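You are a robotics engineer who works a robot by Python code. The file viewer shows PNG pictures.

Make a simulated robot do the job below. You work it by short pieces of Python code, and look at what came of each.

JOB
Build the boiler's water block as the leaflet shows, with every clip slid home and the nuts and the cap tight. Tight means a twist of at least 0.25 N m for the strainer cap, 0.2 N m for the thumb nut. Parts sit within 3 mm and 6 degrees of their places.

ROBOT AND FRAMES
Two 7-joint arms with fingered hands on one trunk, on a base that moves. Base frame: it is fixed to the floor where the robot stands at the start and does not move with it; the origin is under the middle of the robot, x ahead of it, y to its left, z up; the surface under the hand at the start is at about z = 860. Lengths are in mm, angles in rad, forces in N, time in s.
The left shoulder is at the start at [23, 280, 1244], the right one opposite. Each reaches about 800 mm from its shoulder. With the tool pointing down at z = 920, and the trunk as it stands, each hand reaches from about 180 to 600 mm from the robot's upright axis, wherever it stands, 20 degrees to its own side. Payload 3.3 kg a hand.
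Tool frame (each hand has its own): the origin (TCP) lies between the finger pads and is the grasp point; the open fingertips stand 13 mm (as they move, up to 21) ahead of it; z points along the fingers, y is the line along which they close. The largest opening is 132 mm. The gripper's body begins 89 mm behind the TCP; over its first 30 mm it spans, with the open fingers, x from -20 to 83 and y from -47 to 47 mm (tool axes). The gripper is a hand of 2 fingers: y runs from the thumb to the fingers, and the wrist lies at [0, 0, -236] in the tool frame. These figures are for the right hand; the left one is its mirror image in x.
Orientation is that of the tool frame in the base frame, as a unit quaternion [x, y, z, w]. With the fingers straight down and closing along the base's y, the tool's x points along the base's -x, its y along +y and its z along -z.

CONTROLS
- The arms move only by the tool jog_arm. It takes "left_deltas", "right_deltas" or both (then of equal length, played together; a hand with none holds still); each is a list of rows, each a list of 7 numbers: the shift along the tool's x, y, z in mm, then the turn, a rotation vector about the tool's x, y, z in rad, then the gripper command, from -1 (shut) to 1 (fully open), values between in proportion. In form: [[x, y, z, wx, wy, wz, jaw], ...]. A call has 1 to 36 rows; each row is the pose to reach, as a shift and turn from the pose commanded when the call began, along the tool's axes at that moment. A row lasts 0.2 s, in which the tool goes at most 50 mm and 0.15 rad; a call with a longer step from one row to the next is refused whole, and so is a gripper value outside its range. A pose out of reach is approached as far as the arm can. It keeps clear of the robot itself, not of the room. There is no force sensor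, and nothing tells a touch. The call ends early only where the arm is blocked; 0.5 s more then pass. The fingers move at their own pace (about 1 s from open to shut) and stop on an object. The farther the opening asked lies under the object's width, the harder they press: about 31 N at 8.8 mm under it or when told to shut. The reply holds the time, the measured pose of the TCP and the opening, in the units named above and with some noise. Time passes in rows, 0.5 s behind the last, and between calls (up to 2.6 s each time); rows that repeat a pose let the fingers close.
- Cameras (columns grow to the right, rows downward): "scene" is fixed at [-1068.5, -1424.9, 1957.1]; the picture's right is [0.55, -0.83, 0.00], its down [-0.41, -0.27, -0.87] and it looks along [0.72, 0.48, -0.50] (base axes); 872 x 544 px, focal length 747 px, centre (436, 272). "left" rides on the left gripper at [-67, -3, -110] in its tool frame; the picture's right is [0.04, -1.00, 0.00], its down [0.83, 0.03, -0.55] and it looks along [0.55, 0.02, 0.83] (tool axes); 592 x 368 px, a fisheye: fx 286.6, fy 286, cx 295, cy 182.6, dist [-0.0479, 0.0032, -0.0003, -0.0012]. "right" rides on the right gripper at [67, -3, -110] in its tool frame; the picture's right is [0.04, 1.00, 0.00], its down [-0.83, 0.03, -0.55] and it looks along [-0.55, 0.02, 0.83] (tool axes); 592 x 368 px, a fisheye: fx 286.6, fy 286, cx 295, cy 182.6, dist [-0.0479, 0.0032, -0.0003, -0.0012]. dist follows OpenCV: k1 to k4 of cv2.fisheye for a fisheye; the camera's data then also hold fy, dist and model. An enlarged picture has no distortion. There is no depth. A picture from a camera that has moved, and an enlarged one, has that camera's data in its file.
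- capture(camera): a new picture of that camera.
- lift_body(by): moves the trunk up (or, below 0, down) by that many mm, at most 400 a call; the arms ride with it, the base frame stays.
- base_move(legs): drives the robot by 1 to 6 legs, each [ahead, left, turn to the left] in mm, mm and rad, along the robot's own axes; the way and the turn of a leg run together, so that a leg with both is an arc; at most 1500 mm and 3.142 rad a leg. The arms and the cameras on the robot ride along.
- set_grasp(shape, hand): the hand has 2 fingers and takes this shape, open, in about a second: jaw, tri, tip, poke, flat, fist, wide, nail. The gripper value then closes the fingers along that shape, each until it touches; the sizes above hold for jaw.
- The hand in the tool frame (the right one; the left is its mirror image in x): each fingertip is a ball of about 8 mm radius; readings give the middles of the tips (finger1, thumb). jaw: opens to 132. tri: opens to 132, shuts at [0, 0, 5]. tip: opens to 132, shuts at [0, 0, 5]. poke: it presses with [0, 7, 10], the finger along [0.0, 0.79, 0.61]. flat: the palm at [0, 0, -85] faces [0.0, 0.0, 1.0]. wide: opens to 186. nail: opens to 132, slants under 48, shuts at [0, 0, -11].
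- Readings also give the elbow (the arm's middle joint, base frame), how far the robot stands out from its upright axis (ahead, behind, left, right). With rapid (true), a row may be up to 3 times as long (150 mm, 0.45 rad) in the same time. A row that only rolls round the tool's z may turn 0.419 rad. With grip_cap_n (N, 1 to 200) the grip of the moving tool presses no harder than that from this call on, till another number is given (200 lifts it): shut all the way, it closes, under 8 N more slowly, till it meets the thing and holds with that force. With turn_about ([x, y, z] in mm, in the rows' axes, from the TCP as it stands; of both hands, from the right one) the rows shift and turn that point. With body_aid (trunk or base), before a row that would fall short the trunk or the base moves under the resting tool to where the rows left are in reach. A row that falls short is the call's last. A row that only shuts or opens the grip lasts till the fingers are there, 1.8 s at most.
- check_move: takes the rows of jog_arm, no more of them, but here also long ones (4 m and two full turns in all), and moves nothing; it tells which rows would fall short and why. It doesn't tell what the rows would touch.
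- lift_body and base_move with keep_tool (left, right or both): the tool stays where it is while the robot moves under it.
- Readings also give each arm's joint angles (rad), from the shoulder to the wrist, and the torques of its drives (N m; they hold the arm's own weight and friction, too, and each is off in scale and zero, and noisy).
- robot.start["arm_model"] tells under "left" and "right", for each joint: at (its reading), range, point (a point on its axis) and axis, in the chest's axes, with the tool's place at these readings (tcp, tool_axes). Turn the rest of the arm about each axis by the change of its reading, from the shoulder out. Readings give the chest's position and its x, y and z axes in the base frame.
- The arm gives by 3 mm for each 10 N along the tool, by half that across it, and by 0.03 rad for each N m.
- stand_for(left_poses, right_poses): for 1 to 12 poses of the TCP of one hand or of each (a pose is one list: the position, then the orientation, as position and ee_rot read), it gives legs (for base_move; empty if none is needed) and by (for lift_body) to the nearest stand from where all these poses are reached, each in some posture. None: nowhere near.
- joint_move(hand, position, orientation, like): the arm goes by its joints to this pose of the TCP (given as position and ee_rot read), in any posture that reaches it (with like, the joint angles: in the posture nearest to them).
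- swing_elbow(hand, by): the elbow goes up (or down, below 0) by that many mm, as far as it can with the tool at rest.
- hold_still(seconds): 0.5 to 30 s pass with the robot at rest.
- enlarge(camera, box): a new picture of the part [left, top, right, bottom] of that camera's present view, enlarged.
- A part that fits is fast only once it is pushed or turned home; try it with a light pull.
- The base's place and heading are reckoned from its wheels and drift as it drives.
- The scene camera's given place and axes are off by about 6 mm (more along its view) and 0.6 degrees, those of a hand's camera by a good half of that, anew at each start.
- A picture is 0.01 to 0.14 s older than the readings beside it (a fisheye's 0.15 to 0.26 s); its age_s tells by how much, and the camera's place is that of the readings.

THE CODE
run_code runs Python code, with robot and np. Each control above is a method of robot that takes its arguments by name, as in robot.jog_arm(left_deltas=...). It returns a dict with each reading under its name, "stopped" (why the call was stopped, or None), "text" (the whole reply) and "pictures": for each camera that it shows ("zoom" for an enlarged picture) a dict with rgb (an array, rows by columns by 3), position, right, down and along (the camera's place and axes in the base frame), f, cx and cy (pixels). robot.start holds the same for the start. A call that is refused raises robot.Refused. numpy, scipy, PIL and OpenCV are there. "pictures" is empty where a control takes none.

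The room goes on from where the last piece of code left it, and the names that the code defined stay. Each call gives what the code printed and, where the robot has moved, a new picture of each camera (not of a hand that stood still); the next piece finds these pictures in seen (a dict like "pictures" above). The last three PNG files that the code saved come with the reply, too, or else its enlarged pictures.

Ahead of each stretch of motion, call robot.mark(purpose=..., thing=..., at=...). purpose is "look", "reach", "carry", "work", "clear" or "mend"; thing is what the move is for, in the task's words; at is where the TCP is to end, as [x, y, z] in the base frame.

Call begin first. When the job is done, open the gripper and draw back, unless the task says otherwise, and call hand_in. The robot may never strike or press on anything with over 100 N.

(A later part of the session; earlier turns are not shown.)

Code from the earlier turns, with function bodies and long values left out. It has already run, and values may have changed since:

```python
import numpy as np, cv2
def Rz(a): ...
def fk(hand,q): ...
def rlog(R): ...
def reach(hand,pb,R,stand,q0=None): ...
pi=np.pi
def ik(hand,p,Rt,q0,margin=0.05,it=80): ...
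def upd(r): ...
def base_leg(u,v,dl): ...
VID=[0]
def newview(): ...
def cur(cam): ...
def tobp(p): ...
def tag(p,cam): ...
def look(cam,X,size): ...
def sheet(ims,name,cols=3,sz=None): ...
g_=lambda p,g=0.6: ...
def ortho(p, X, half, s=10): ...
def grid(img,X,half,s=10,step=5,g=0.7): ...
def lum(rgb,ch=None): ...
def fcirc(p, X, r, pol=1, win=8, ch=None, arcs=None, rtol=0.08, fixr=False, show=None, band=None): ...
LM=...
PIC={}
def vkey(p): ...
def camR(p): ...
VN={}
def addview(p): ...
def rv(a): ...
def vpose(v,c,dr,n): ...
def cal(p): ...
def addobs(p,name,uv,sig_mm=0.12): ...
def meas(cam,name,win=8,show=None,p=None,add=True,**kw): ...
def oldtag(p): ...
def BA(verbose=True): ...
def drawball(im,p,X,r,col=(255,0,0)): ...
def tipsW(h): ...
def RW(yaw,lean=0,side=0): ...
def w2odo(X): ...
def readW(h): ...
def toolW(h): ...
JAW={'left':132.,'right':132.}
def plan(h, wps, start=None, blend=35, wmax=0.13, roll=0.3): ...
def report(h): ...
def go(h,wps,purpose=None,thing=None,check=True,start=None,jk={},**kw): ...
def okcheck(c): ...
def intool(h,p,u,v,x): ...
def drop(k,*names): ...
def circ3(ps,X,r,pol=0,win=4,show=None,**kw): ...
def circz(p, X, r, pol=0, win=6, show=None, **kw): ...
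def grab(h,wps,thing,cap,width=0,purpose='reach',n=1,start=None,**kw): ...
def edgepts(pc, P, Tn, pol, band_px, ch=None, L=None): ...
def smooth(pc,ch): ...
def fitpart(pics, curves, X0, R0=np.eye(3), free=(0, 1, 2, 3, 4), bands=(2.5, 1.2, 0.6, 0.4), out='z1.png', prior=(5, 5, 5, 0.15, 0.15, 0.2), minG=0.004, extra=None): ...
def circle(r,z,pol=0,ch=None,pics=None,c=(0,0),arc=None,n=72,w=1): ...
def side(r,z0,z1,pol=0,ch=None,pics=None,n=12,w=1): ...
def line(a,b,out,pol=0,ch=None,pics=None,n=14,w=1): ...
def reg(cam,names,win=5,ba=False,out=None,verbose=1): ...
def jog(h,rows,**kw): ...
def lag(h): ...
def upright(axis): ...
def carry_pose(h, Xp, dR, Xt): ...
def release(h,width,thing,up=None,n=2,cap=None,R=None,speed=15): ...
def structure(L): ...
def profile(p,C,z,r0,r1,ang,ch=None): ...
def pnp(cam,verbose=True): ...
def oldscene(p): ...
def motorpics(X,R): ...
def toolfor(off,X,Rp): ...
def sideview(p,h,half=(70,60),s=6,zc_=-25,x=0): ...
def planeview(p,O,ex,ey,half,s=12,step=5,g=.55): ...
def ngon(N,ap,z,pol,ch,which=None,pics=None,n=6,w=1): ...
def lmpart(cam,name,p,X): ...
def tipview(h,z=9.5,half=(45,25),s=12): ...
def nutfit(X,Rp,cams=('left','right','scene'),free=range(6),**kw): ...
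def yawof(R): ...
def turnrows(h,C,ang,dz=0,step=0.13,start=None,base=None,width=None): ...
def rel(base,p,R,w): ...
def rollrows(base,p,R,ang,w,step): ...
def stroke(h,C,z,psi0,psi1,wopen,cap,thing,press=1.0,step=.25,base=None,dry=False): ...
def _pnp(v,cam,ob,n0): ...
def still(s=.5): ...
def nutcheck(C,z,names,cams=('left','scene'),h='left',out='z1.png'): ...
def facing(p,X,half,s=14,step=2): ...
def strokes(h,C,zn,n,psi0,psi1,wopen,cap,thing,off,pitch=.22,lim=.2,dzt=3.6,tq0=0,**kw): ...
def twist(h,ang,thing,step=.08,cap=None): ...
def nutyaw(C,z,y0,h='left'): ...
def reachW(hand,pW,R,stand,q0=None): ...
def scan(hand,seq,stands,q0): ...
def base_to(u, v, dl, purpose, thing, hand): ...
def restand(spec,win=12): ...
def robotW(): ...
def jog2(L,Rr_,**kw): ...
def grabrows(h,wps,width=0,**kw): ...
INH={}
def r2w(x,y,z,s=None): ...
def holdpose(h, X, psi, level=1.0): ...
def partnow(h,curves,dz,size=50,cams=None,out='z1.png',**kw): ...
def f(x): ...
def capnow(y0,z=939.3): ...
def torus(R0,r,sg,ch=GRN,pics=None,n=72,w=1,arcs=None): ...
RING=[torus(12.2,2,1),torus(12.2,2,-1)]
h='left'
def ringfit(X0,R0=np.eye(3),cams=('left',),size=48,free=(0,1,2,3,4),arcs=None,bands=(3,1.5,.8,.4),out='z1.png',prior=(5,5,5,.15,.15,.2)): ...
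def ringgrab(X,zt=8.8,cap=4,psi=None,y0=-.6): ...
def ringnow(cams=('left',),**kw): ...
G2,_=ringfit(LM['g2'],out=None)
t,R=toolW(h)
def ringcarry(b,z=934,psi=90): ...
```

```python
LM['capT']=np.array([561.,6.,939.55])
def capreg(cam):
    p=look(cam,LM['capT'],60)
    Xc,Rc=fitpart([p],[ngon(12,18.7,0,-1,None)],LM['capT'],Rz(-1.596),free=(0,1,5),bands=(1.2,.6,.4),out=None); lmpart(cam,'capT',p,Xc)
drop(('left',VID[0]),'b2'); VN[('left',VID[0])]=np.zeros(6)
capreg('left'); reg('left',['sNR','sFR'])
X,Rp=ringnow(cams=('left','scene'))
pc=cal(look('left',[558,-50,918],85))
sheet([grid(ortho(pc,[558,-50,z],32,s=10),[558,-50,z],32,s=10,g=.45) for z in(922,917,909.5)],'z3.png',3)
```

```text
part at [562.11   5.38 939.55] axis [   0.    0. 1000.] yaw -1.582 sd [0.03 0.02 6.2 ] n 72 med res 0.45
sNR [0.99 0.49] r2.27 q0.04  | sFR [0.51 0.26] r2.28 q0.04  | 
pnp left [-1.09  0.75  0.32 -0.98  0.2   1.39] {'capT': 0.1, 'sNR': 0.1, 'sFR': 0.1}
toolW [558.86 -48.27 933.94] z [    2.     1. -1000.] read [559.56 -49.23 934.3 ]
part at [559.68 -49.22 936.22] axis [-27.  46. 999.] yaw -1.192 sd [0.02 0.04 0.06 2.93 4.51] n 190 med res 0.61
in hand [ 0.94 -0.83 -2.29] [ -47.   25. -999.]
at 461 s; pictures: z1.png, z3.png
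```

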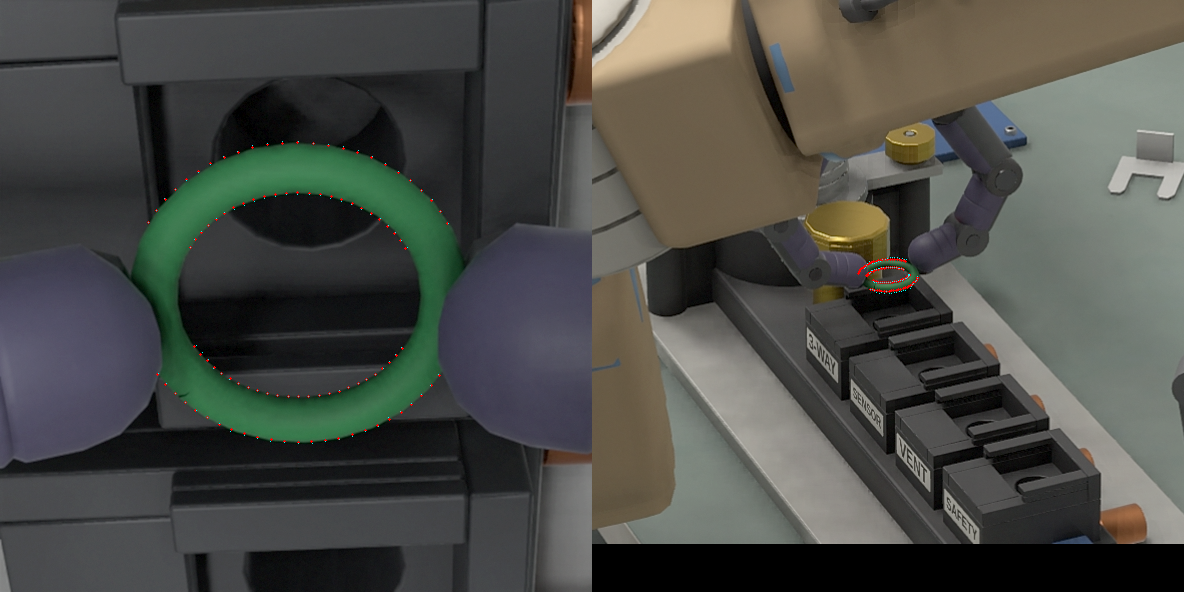

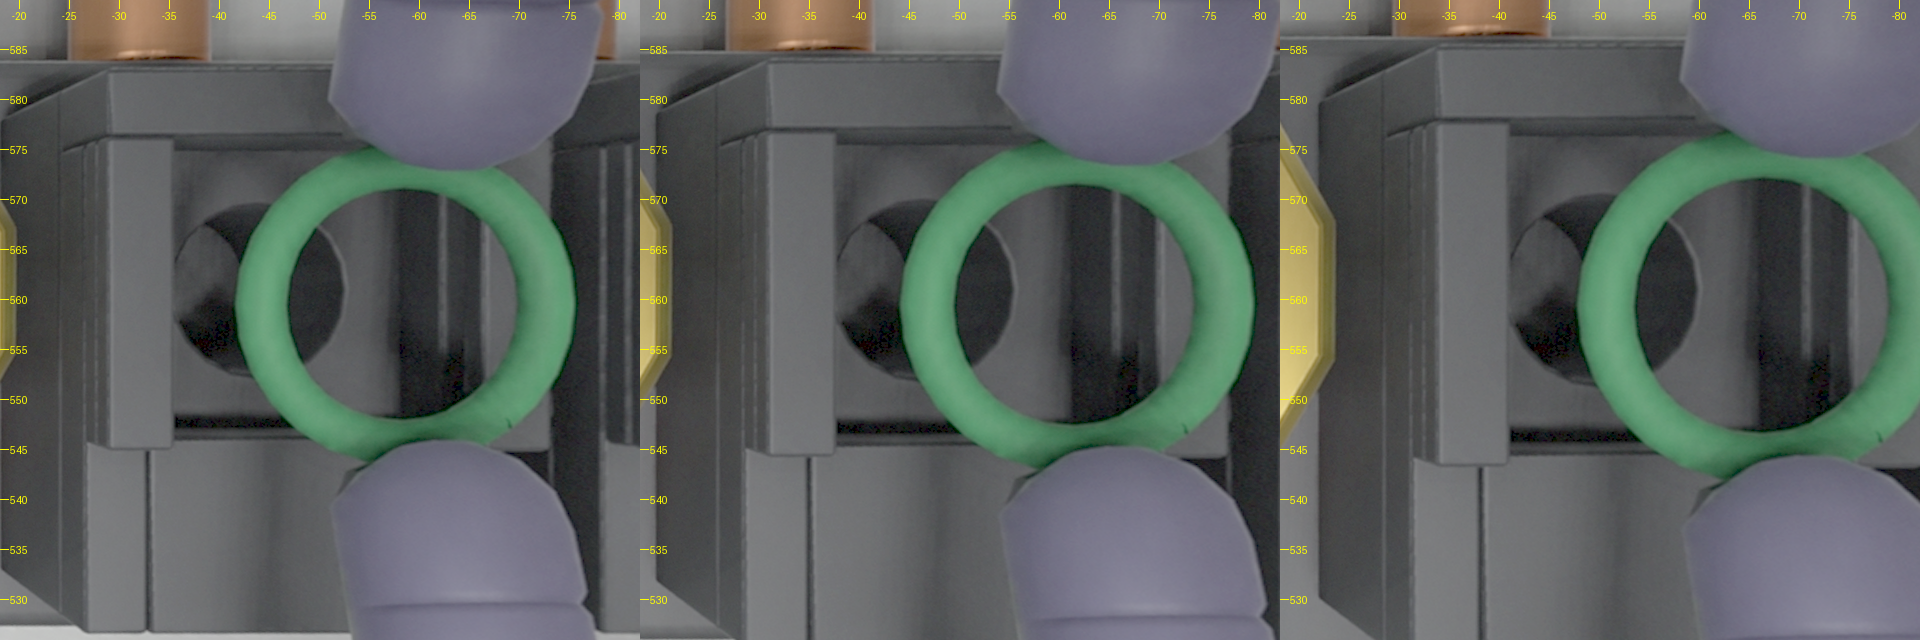

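```python
def ringlower(b,X,Rp,z=927.2,lev=.7):
    B=LM[b]; dR=rv(rlog(upright(Rp[:,2]))*lev); P,Rn=carry_pose('left',X,dR,[B[0],B[1],z])
    go('left',[(P,Rn,None,5)],'carry','green O-ring'); still()
ringlower('b1',X,Rp,lev=.5)
capreg('left'); reg('left',['sNR','sFR']); X,Rp=ringnow(cams=('left','scene'))
```

```text
3 rows; aim [560.13 -49.04 924.95]
left at [560.32 -50.05 926.7 ] yaw 1.570 z axis [   -7.    20. -1000.] width 21.7 tips [[0.6, 19.0, -11.2], [-0.1, -20.8, -10.2]] q [1.772, 0.218, -2.054, 1.955, -1.112, 0.019, 0.12] tq [11.69, -0.96, 5.25, -0.76, -0.02, -0.08, -0.03] t 461.5
part at [561.54   6.13 939.55] axis [   0.    0. 1000.] yaw -1.581 sd [0.03 0.03 7.46] n 68 med res 0.64
sNR [-0.62 -0.48] r2.30 q0.04  | sFR [-0.05 -0.47] r2.30 q0.04  | 
pnp left [-0.71 -0.14 -0.7  -0.86 -1.39  2.74] {'capT': 0.3, 'sNR': 0.6, 'sFR': 0.6}
toolW [559.63 -48.47 925.29] z [  -12.    24. -1000.] read [559.23 -49.09 926.2 ]
part at [560.52 -49.75 927.12] axis [  -6.   21. 1000.] yaw -1.192 sd [0.03 0.04 0.06 2.67 5.05] n 191 med res 0.73
in hand [ 1.24 -0.88 -1.87] [ -45.   18. -999.]
at 462 s; pictures: scene, left, z1.png
```

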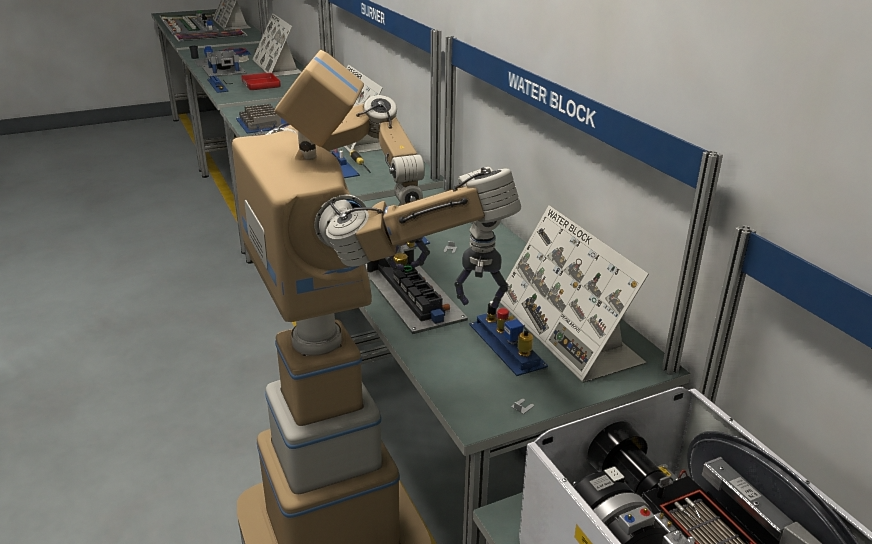

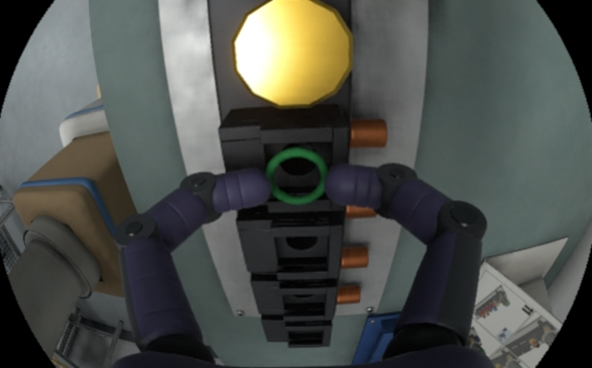

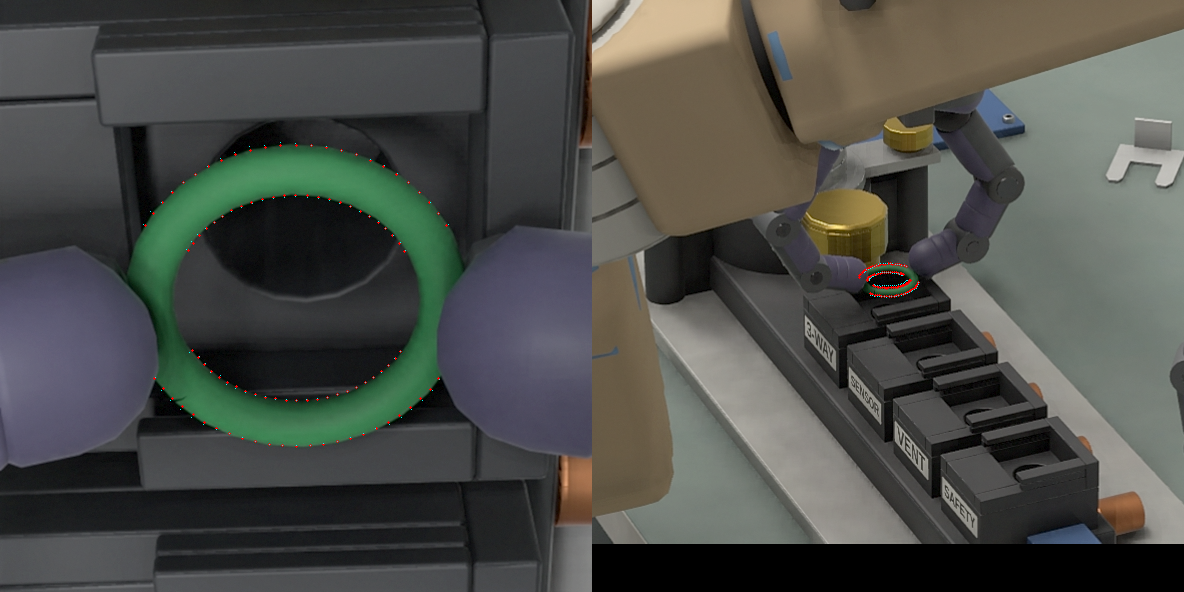

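```python
release(h,36,'green O-ring',n=2); still()
capreg('left'); reg('left',['sNR','sFR'])
p=look('left',[561,-50,915],55); ps=look('scene',[561,-50,915],50); sheet([g_(p),g_(ps)],'z2.png',2)
```

```text
left at [559.29 -48.81 925.9 ] yaw 1.570 z axis [  -15.    22. -1000.] width 33.2 tips [[0.3, 25.2, -10.6], [-0.1, -27.1, -10.6]] q [1.77, 0.215, -2.054, 1.946, -1.115, 0.033, 0.117] tq [11.87, -0.24, 5.26, -1.25, -0.08, -0.13, -0.03] t 463.4
part at [561.27   6.49 939.55] axis [   0.    0. 1000.] yaw -1.580 sd [0.02 0.03 6.67] n 71 med res 0.53
sNR [-0.51 -0.59] r2.31 q0.04  | sFR [ 0.4  -1.27] r2.32 q0.04  | 
pnp left [-0.18 -0.61 -0.87  0.15  1.46  1.85] {'capT': 0.1, 'sNR': 0.5, 'sFR': 0.5}
toolW [559.92 -48.51 924.78] z [  -16.    25. -1000.] read [559.29 -48.81 925.9 ]
at 464 s; pictures: scene, left, z2.png
```

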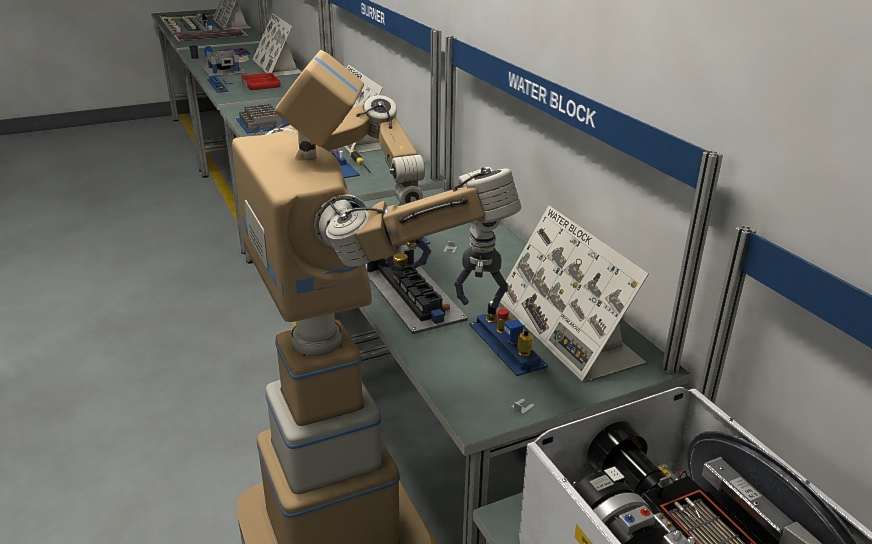

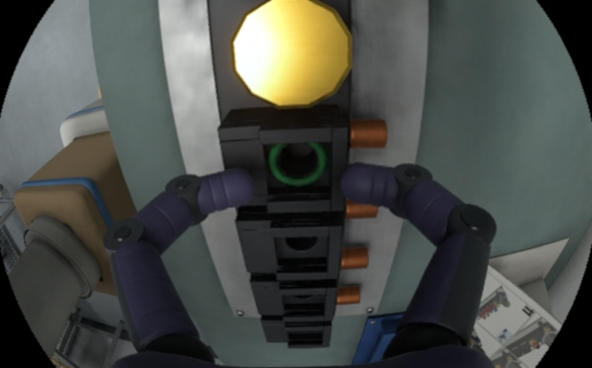

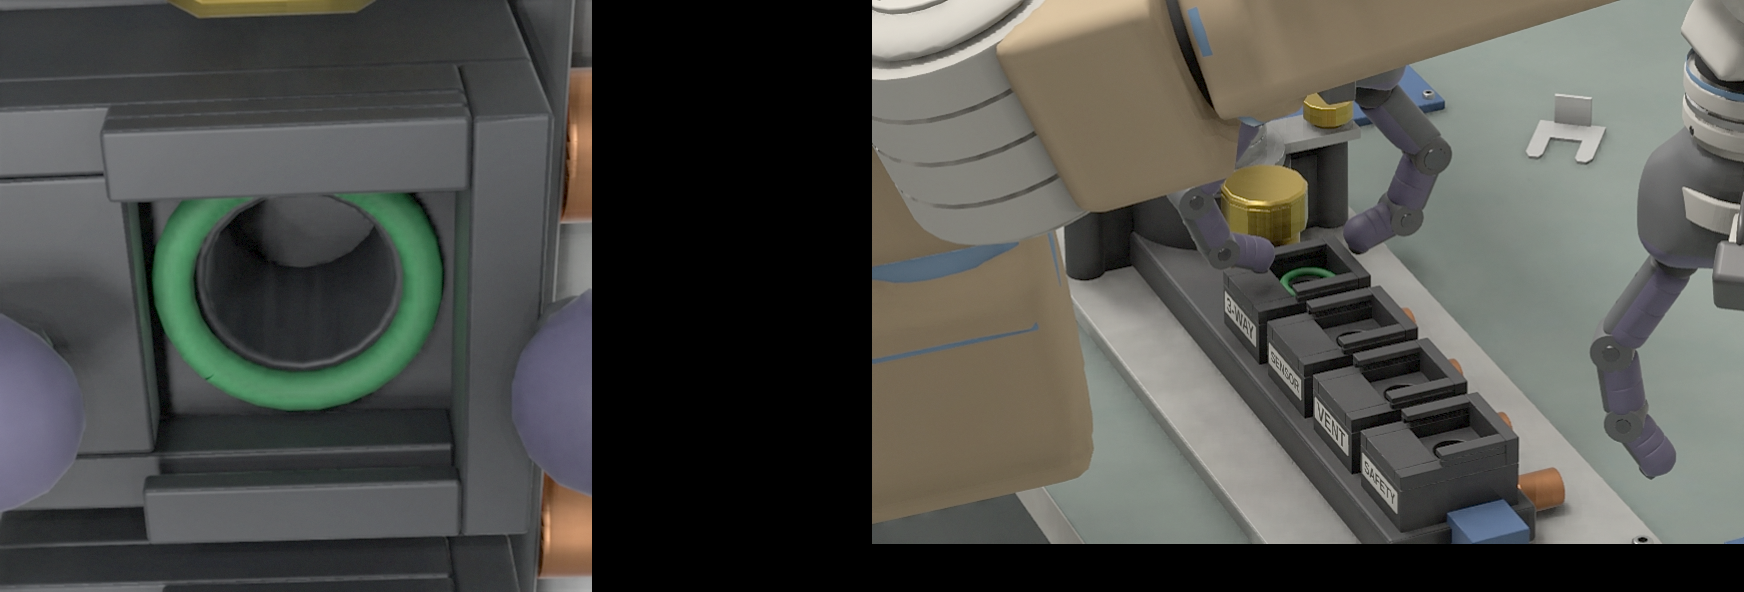

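```python
X,Rp=fitpart([p],[torus(12.2,2,1,arcs=[(160,380)]),torus(12.2,2,-1,arcs=[(150,390)])],[561,-50,911.8],bands=(2,1,.5),out=None)
PIC['I','s1']=look('left',[556,-50,917],80); PIC['I','s2']=look('left',[556,-104,917],80)
def toring(P,Rg,w=30,purpose='reach',up=35):
    h='left'; t,R=toolW(h); y0=yawof(R)%(2*pi); y1=yawof(Rg)%(2*pi); ym=lambda f:RW(y0+(y1-y0)*f)
    wps=[(t+[0,0,40],None,None,25),([570,10,1035],ym(.25),None,48),([590,min(170,P[1]-10),1035],ym(.65),w,48),(P-Rg[:,2]*up,Rg,None,42),(P,None,None,14)]
    go(h,wps,purpose,'green O-ring',blend=[25,45,50,25]); still()
Rg=RW(np.radians(158)); toring(G2-Rg@[0,-.8,0]+[0,0,9],Rg)
reg('left',['tS1','tS2','sNL','sFL'],out='z2.png')
X,Rp=ringfit(G2); t,R=toolW(h); print(R.T@(X-t))
tipview('left',z=-10.6,half=(40,25),s=14).save('z3.png')
```

```text
part at [560.95 -48.89 912.23] axis [-10.  35. 999.] yaw 0.000 sd [ 0.02  0.12  0.23 13.49  7.22] n 92 med res 0.41
16 rows; aim [595.97 268.18 882.63]
left at [595.88 268.31 884.2 ] yaw 2.757 z axis [    5.    -6. -1000.] width 30.5 tips [[0.1, 23.0, -10.7], [0.3, -24.2, -11.8]] q [1.714, 1.063, -2.196, 1.625, -1.051, 0.037, 0.168] tq [10.31, -1.45, 5.43, -1.0, -0.12, -0.17, 0.0] t 467.6
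tS1 [-0.22  0.15] r1.63 q0.03  | tS2 [-0.07 -0.29] r1.59 q0.03  | sNL [-0.55 -1.02] r2.38 q0.04  | sFL [-0.2  -1.16] r2.80 q0.08 DROPPED | 
pnp left [ 0.09  0.18 -0.53  0.19 -1.94 -0.19] {'tS1': 0.1, 'tS2': 0.1, 'sNL': 0.1}
toolW [595.99 267.89 880.44] z [    6.    -4. -1000.] read [596.21 269.47 882.1 ]
part at [596.24 269.02 873.76] axis [  -5.   -1. 1000.] yaw -0.000 sd [0.07 0.03 0.14 3.92 3.6 ] n 144 med res 0.57
[-0.24 -1.14  6.67]
at 468 s; pictures: scene, left, z2.png, z1.png, z3.png
```

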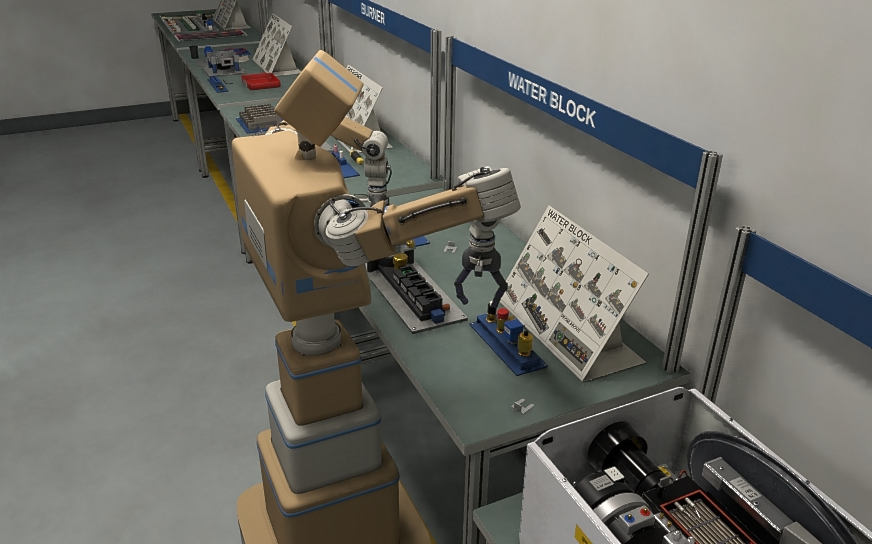

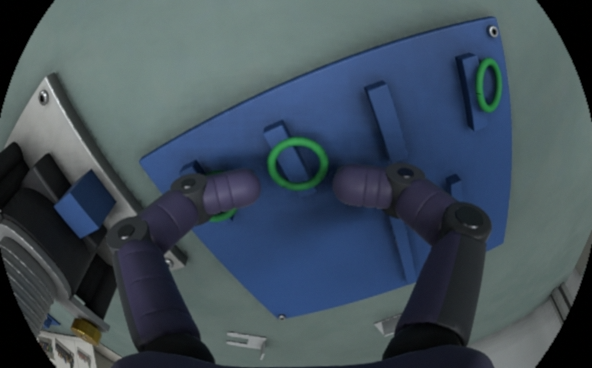

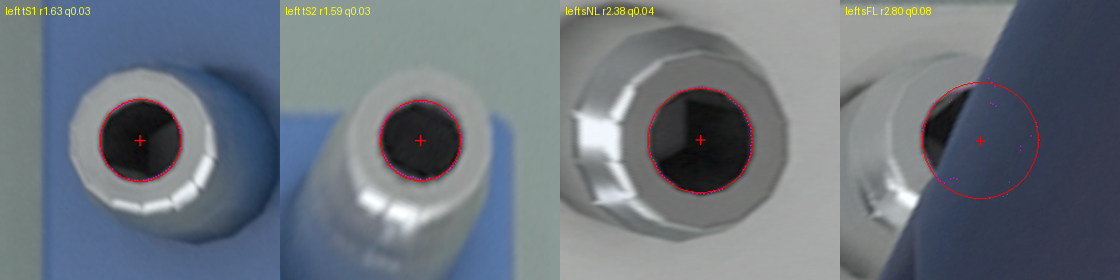

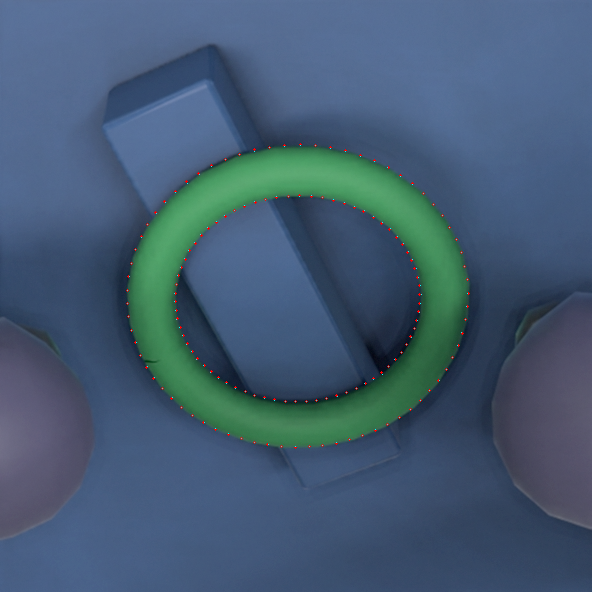

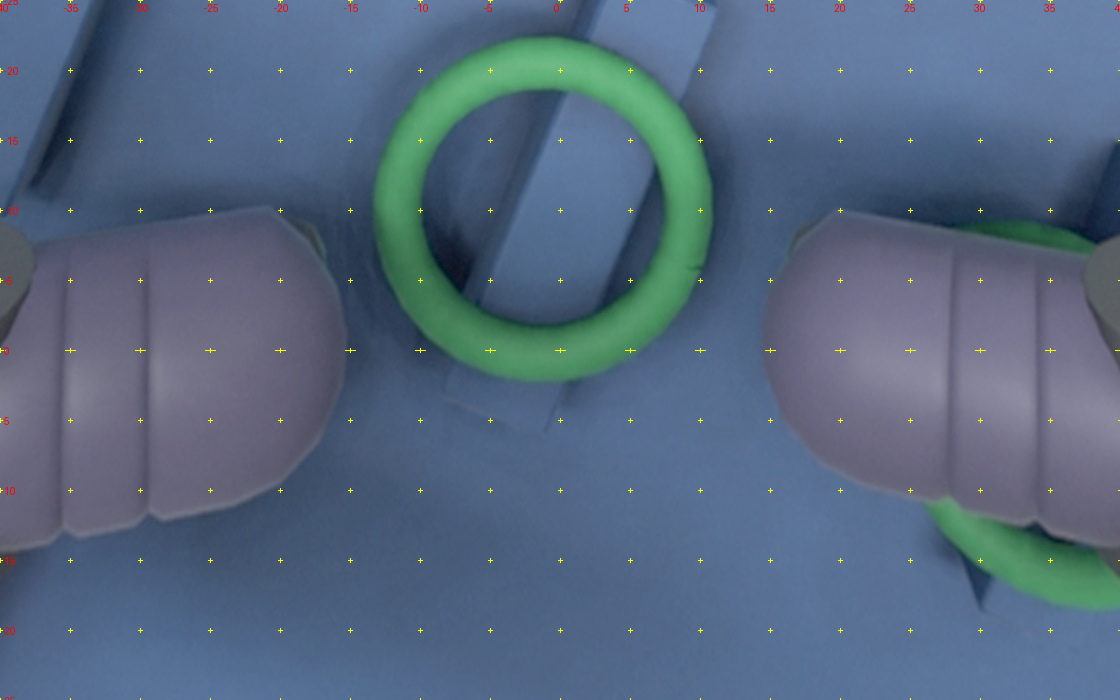

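```python
P=X-[0,0,.1]-R@[0,-1.2,-2.9]; print(P)
grab(h,[(P,None,None,3.5)],'green O-ring',5)
still(); report(h); INH[h]=(np.array([0,-.5,-2.8]),R.T)
reg('left',['tS1','tS2','sNL']); X,Rp=ringnow()
```

```text
[595.8  267.9  870.77]
7 rows; aim [595.8  267.9  870.77]
left at [595.5  268.54 871.8 ] yaw 2.757 z axis [    7.    -5. -1000.] width 21.9 tips [[0.5, 18.2, -11.3], [0.0, -19.7, -10.8]] q [1.682, 1.056, -2.197, 1.604, -1.023, 0.031, 0.157] tq [9.81, -1.17, 4.95, -0.99, -0.2, -0.19, -0.01] t 470.3
left at [595.5  268.54 871.9 ] yaw 2.757 z axis [    7.    -5. -1000.] width 21.4 tips [[0.5, 18.2, -11.3], [0.0, -19.7, -10.8]] q [1.684, 1.056, -2.197, 1.604, -1.023, 0.031, 0.157] tq [9.41, -1.07, 4.64, -1.32, -0.17, -0.32, 0.03] t 470.8
tS1 [0.11 1.37] r1.63 q0.03  | tS2 [ 0.9  -0.05] r1.61 q0.03  | sNL [-0.75 -0.19] r2.22 q0.08 DROPPED | 
pnp left [ 0.25 -0.7  -0.69 -0.64  0.33  0.95] {'tS1': 0.1, 'tS2': 0.0}
toolW [595.59 268.41 871.95] z [    5.    -4. -1000.] read [595.5  268.54 871.9 ]
part at [596.57 269.21 873.31] axis [ -12.    3. 1000.] yaw -0.000 sd [0.15 0.06 0.26 4.37 5.13] n 99 med res 0.40
in hand [ 0.61 -1.11 -1.35] [   -6.     4. -1000.]
at 471 s; pictures: scene, left, z1.png
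```

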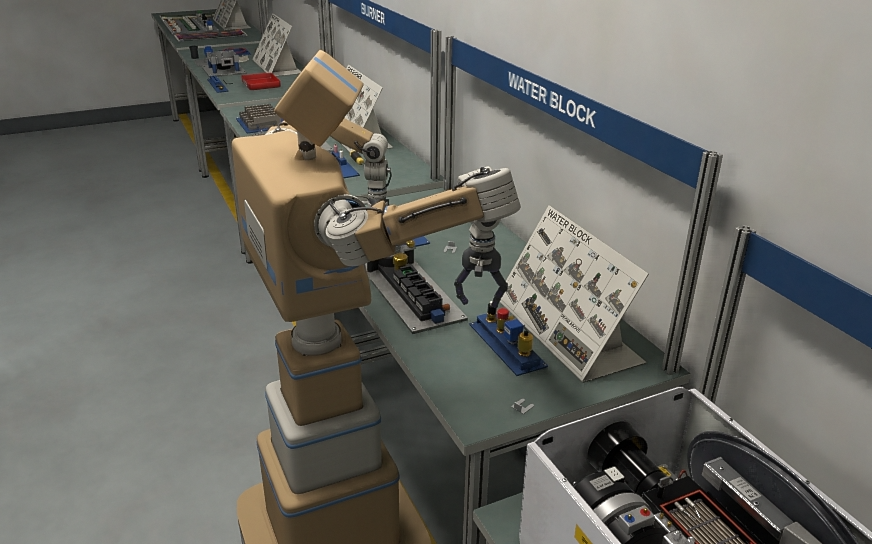

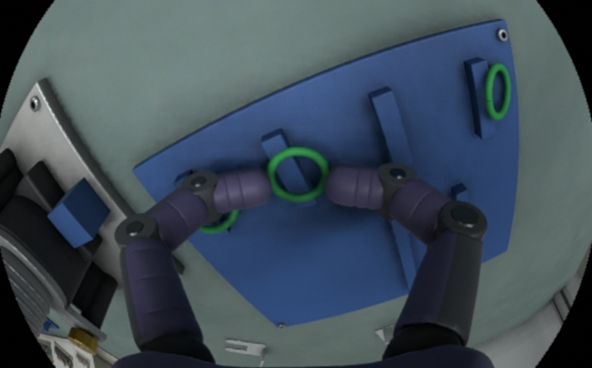

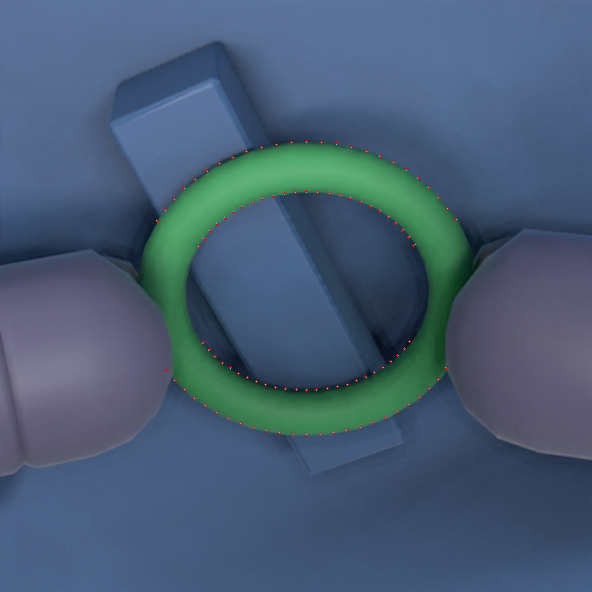

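```python
def ringcarry(b,z=933,psi=90,R1=None):
    h='left'; t,R=toolW(h); B=np.array(LM[b]); Rg=RW(np.radians(psi)); P=np.array([B[0],B[1],z])-Rg@INH[h][0]
    y0=yawof(R)%(2*pi); ym=lambda f:RW(y0+(np.radians(psi)-y0)*f)
    wps=[(t+[0,0,8],None,None,5),(t+[0,0,40],R1,None,18),([590,min(170,t[1]-10),1035],ym(.35),None,45),([570,10,1035],ym(.75),None,45),(P+[0,0,40],Rg,None,40),(P,None,None,14)]
    go(h,wps,'carry','green O-ring',blend=[0,25,50,45,25]); still()
ringcarry('b2')
capreg('left'); reg('left',['sNR','sFR']); X,Rp=ringnow(cams=('left','scene'))
```

```text
19 rows; aim [ 559.89 -103.42  931.65]
left at [ 561.39 -105.23  931.8 ] yaw 1.576 z axis [   -2.     5. -1000.] width 21.1 tips [[0.5, 18.2, -11.3], [0.0, -19.7, -10.8]] q [1.785, 0.049, -2.032, 1.843, -1.089, 0.082, 0.201] tq [11.59, -0.05, 5.27, -1.18, 0.1, -0.19, -0.01] t 474.9
Traceback (most recent call last):
  File "code149", line 7, in <module>
    capreg('left'); reg('left',['sNR','sFR']); X,Rp=ringnow(cams=('left','scene'))
    ~~~~~~^^^^^^^^
  File "code144", line 4, in capreg
    Xc,Rc=fitpart([p],[ngon(12,18.7,0,-1,None)],LM['capT'],Rz(-1.596),free=(0,1,5),bands=(1.2,.6,.4),out=None); lmpart(cam,'capT',p,Xc)
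          ~~~~~~~^^^^^^^^^^^^^^^^^^^^^^^^^^^^^^^^^^^^^^^^^^^^^^^^^^^^^^^^^^^^^^^^^^^^^^^^^^^^^^^^^^^^^^^^^^^^^
  File "code33", line 41, in fitpart
    s=least_squares(f,xx[free],x_scale=np.array([1,1,1,.03,.03,.03])[free]); X,R,xx=pose_(s.x)
  File "code33", line 39, in f
    r=np.concatenate(o); k=max(1.0,band*1.5); r=np.sign(r)*k*np.sqrt(np.log1p((r/k)**2))
ValueError: need at least one array to concatenate
at 475 s; pictures: scene, left, 1277_zoom.png
```

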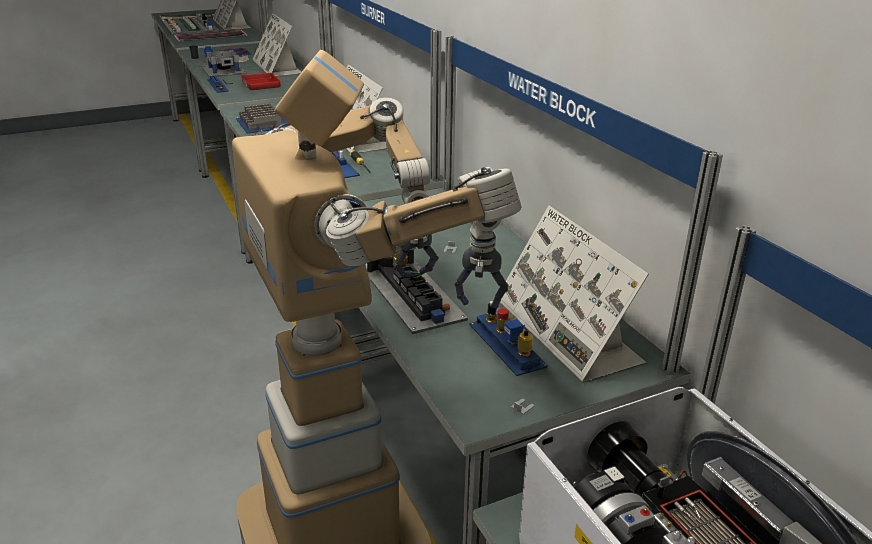

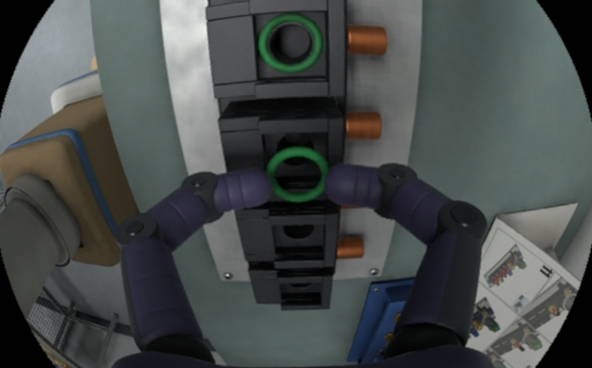

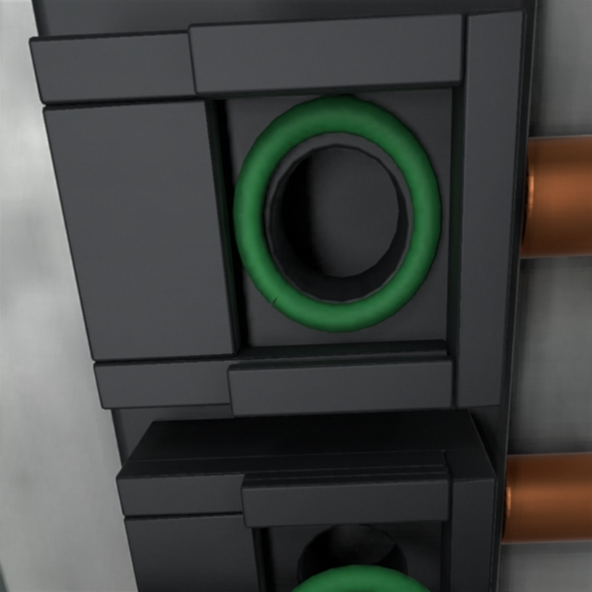

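```python
reg('left',['b1','sNR','sFR'],win=3,out='z2.png'); X,Rp=ringnow(cams=('left','scene'))
PIC['J','s1']=look('left',[556,-50,917],80); PIC['J','s2']=look('left',[556,-104,917],80)
pc=cal(PIC['J','s1'])
fitpart([PIC['J','s1']],RING,[561,-49,911.8],bands=(2,1,.5),out=None)
sheet([grid(ortho(pc,[555,-50,z],32,s=10),[555,-50,z],32,s=10,g=.45) for z in(923.5,917.5,909.7)],'z3.png',3)
```

```text
b1 [0.75 1.01] r9.84 q0.13 DROPPED | sNR [0.82 1.36] r2.33 q0.04  | sFR [0.87 0.73] r2.34 q0.01  | 
pnp left [-0.74 -0.98 -0.16 -0.6   2.    1.41] {'sNR': 0.2, 'sFR': 0.2}
toolW [ 560.83 -104.39  931.58] z [   -2.     5. -1000.] read [ 561.56 -105.13  932.  ]
part at [ 562.02 -104.89  933.31] axis [ -14.  -28. 1000.] yaw -1.181 sd [0.02 0.04 0.07 2.41 4.05] n 188 med res 0.75
in hand [ 0.49 -1.18 -1.74] [   22.    16. -1000.]
part at [560.9  -49.06 912.15] axis [ 27. 181. 983.] yaw -0.003 sd [ 0.05  0.06  0.26 29.21 30.27] n 144 med res 0.39
at 475 s; pictures: z2.png, z1.png, z3.png
```

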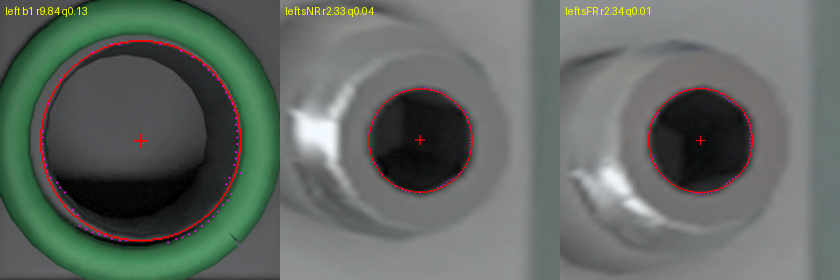

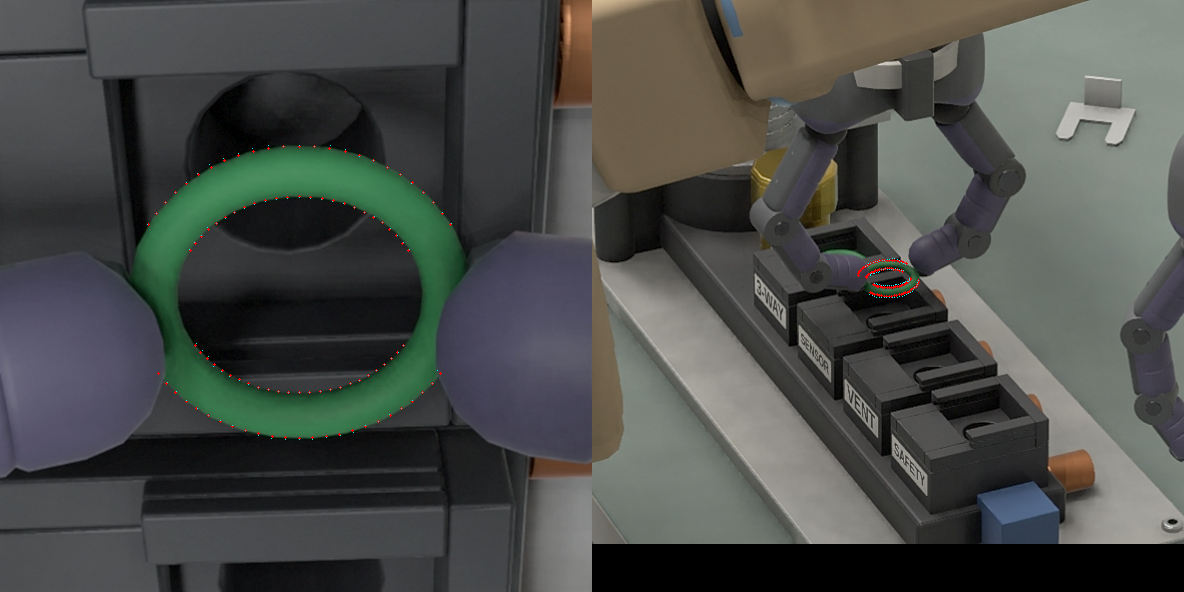

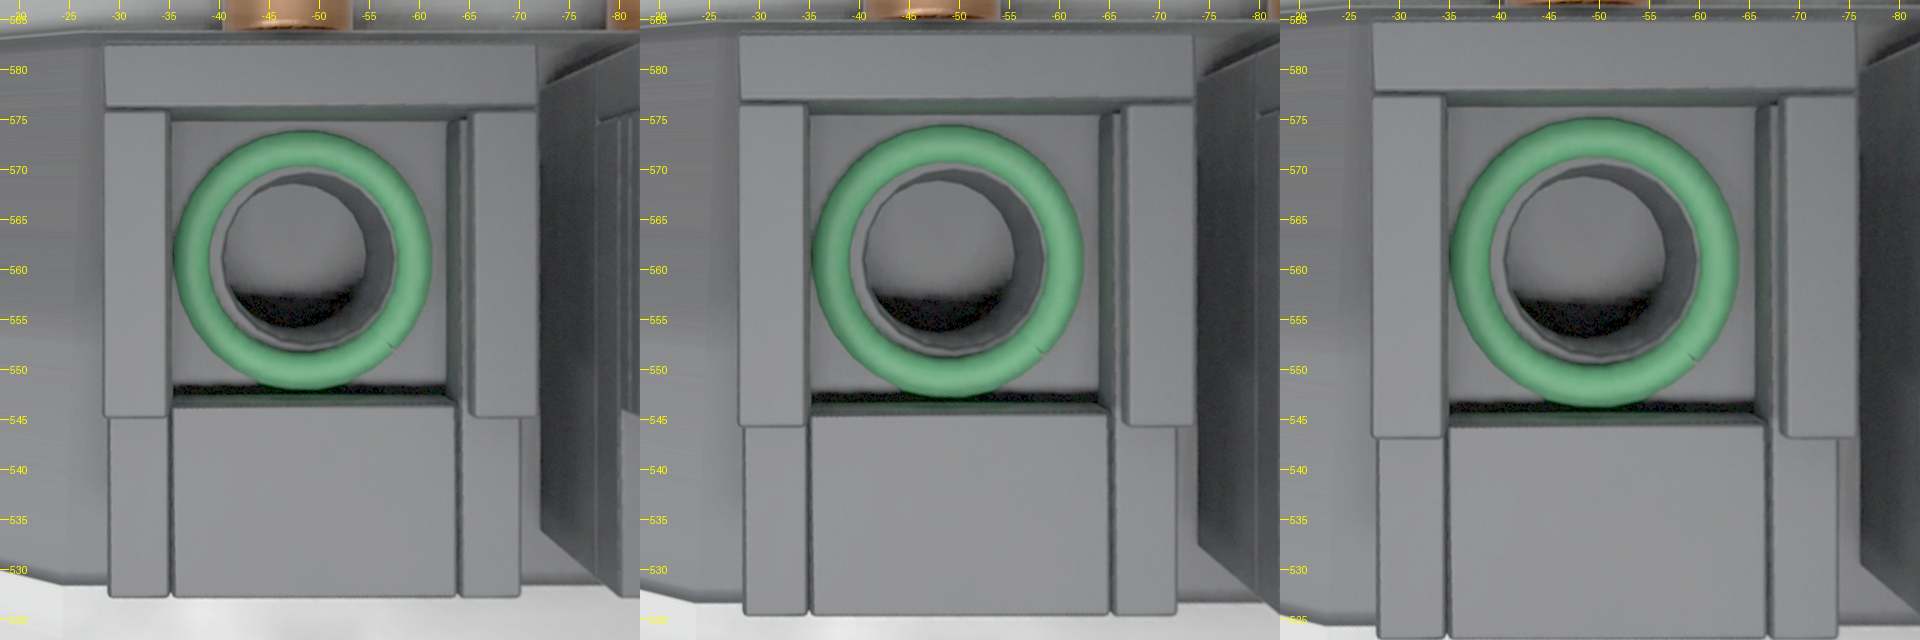

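```python
ringlower('b2',X,Rp,lev=.4)
LM['r1']=np.array([560.9,-49.05,911.8])
def ringreg(cam,name):
    p=look(cam,LM[name],50); Xc,_=fitpart([p],RING,LM[name],free=(0,1),bands=(2,1,.5),out=None); lmpart(cam,name,p,Xc)
ringreg('left','r1'); reg('left',['sNR','sFR']); X,Rp=ringnow(cams=('left','scene'))
```

```text
2 rows; aim [ 559.8  -103.56  925.47]
left at [ 560.52 -103.3   926.6 ] yaw 1.576 z axis [   -4.    -3. -1000.] width 21.1 tips [[0.5, 18.2, -11.3], [0.0, -19.7, -10.8]] q [1.77, 0.058, -2.039, 1.841, -1.077, 0.068, 0.188] tq [11.71, 0.31, 5.22, -1.28, 0.02, -0.1, 0.03] t 476.0
part at [561.4  -49.59 911.8 ] axis [   0.    0. 1000.] yaw 0.000 sd [0.02 0.02] n 144 med res 0.72
sNR [ 0.27 -0.09] r2.32 q0.04  | sFR [ 0.33 -0.56] r2.34 q0.04  | 
pnp left [-0.38  0.62 -0.19 -1.14  1.19  1.44] {'r1': 0.3, 'sNR': 0.5, 'sFR': 0.5}
toolW [ 560.16 -103.09  925.48] z [   -6.    -4. -1000.] read [ 560.16 -103.29  926.6 ]
part at [ 561.29 -103.38  927.57] axis [   3.  -29. 1000.] yaw -1.181 sd [0.02 0.04 0.07 2.42 3.88] n 184 med res 0.79
in hand [ 0.3  -1.12 -2.1 ] [  33.    4. -999.]
at 477 s; pictures: scene, left, z1.png
```

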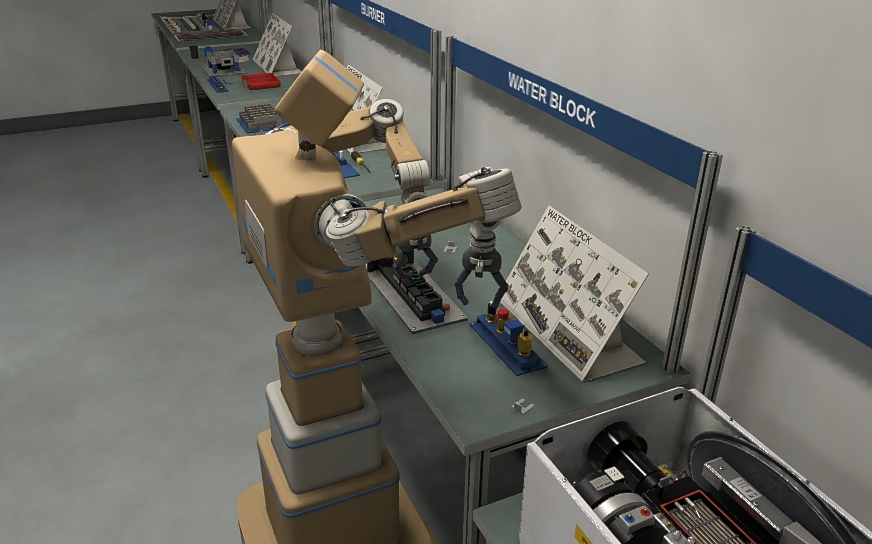

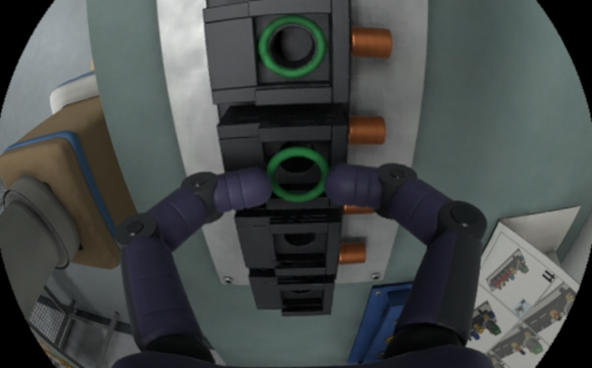

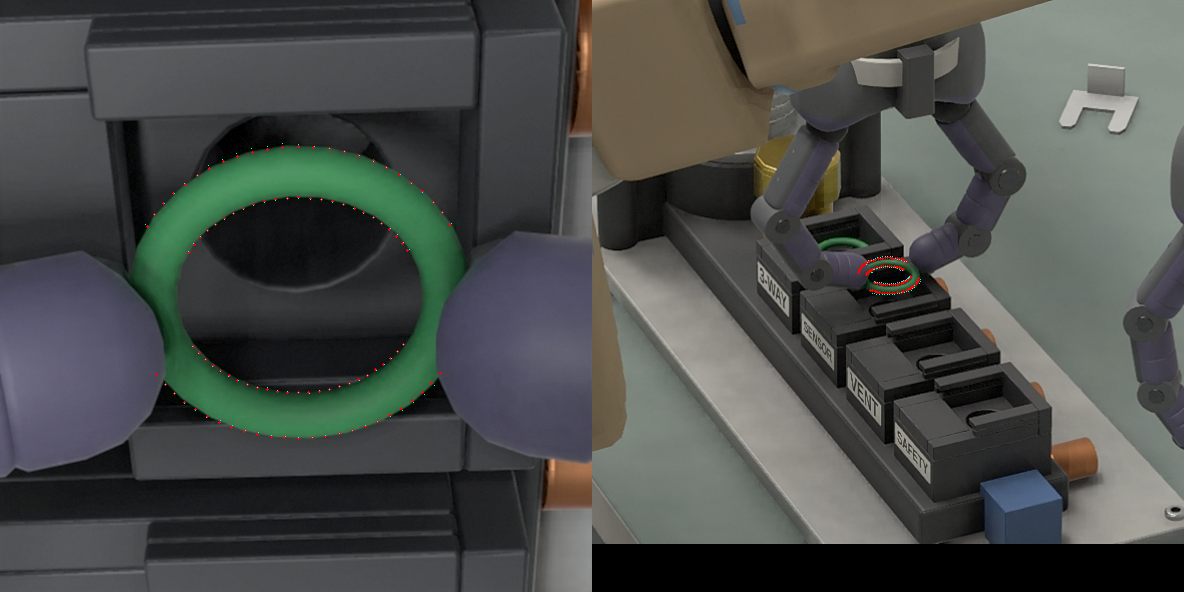

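```python
def ringdrop(b,X,w=36):
    h='left'; t,R=toolW(h); d=np.array([LM[b][0],LM[b][1],927.1])-X; d[2]=min(d[2],0); rows=[]
    if np.linalg.norm(d[:2])>.55: rows=[rel((t,R),t+d,R,0)]*2; P=t+d
    else: P=t
    rows+=[rel((t,R),P,R,w)]*2
    robot.mark(purpose='carry',thing='green O-ring',at=[float(x) for x in w2odo(P)])
    jog(h,rows); JAW[h]=w; still(); report(h)
ringdrop('b2',X)
ringreg('left','r1'); reg('left',['sNR','sFR'])
p=look('left',[561,-104,913],55)
X,Rp=fitpart([p],[torus(12.2,2,1,arcs=[(160,380)]),torus(12.2,2,-1,arcs=[(150,390)])],[561,-104,911.8],bands=(2,1,.5))
```

```text
left at [ 560.27 -104.4   926.5 ] yaw 1.576 z axis [   -6.    -3. -1000.] width 33.7 tips [[0.0, 25.3, -9.9], [-0.3, -27.2, -10.3]] q [1.77, 0.056, -2.039, 1.841, -1.077, 0.066, 0.19] tq [11.81, 0.74, 5.76, -0.81, 0.02, -0.09, -0.03] t 478.7
part at [561.41 -49.73 911.8 ] axis [   0.    0. 1000.] yaw 0.000 sd [0.02 0.02] n 144 med res 0.72
sNR [ 0.24 -0.27] r2.32 q0.03  | sFR [ 0.32 -0.76] r2.33 q0.04  | 
pnp left [-0.38  0.75 -0.18 -0.98  1.21  1.51] {'r1': 0.3, 'sNR': 0.5, 'sFR': 0.5}
toolW [ 559.85 -103.38  925.07] z [   -6.    -4. -1000.] read [ 560.27 -104.4   926.5 ]
part at [ 561.22 -104.13  911.73] axis [ -4.  45. 999.] yaw 0.000 sd [ 0.02  0.13  0.22 13.69  7.27] n 92 med res 0.53
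at 479 s; pictures: scene, left, z1.png
```

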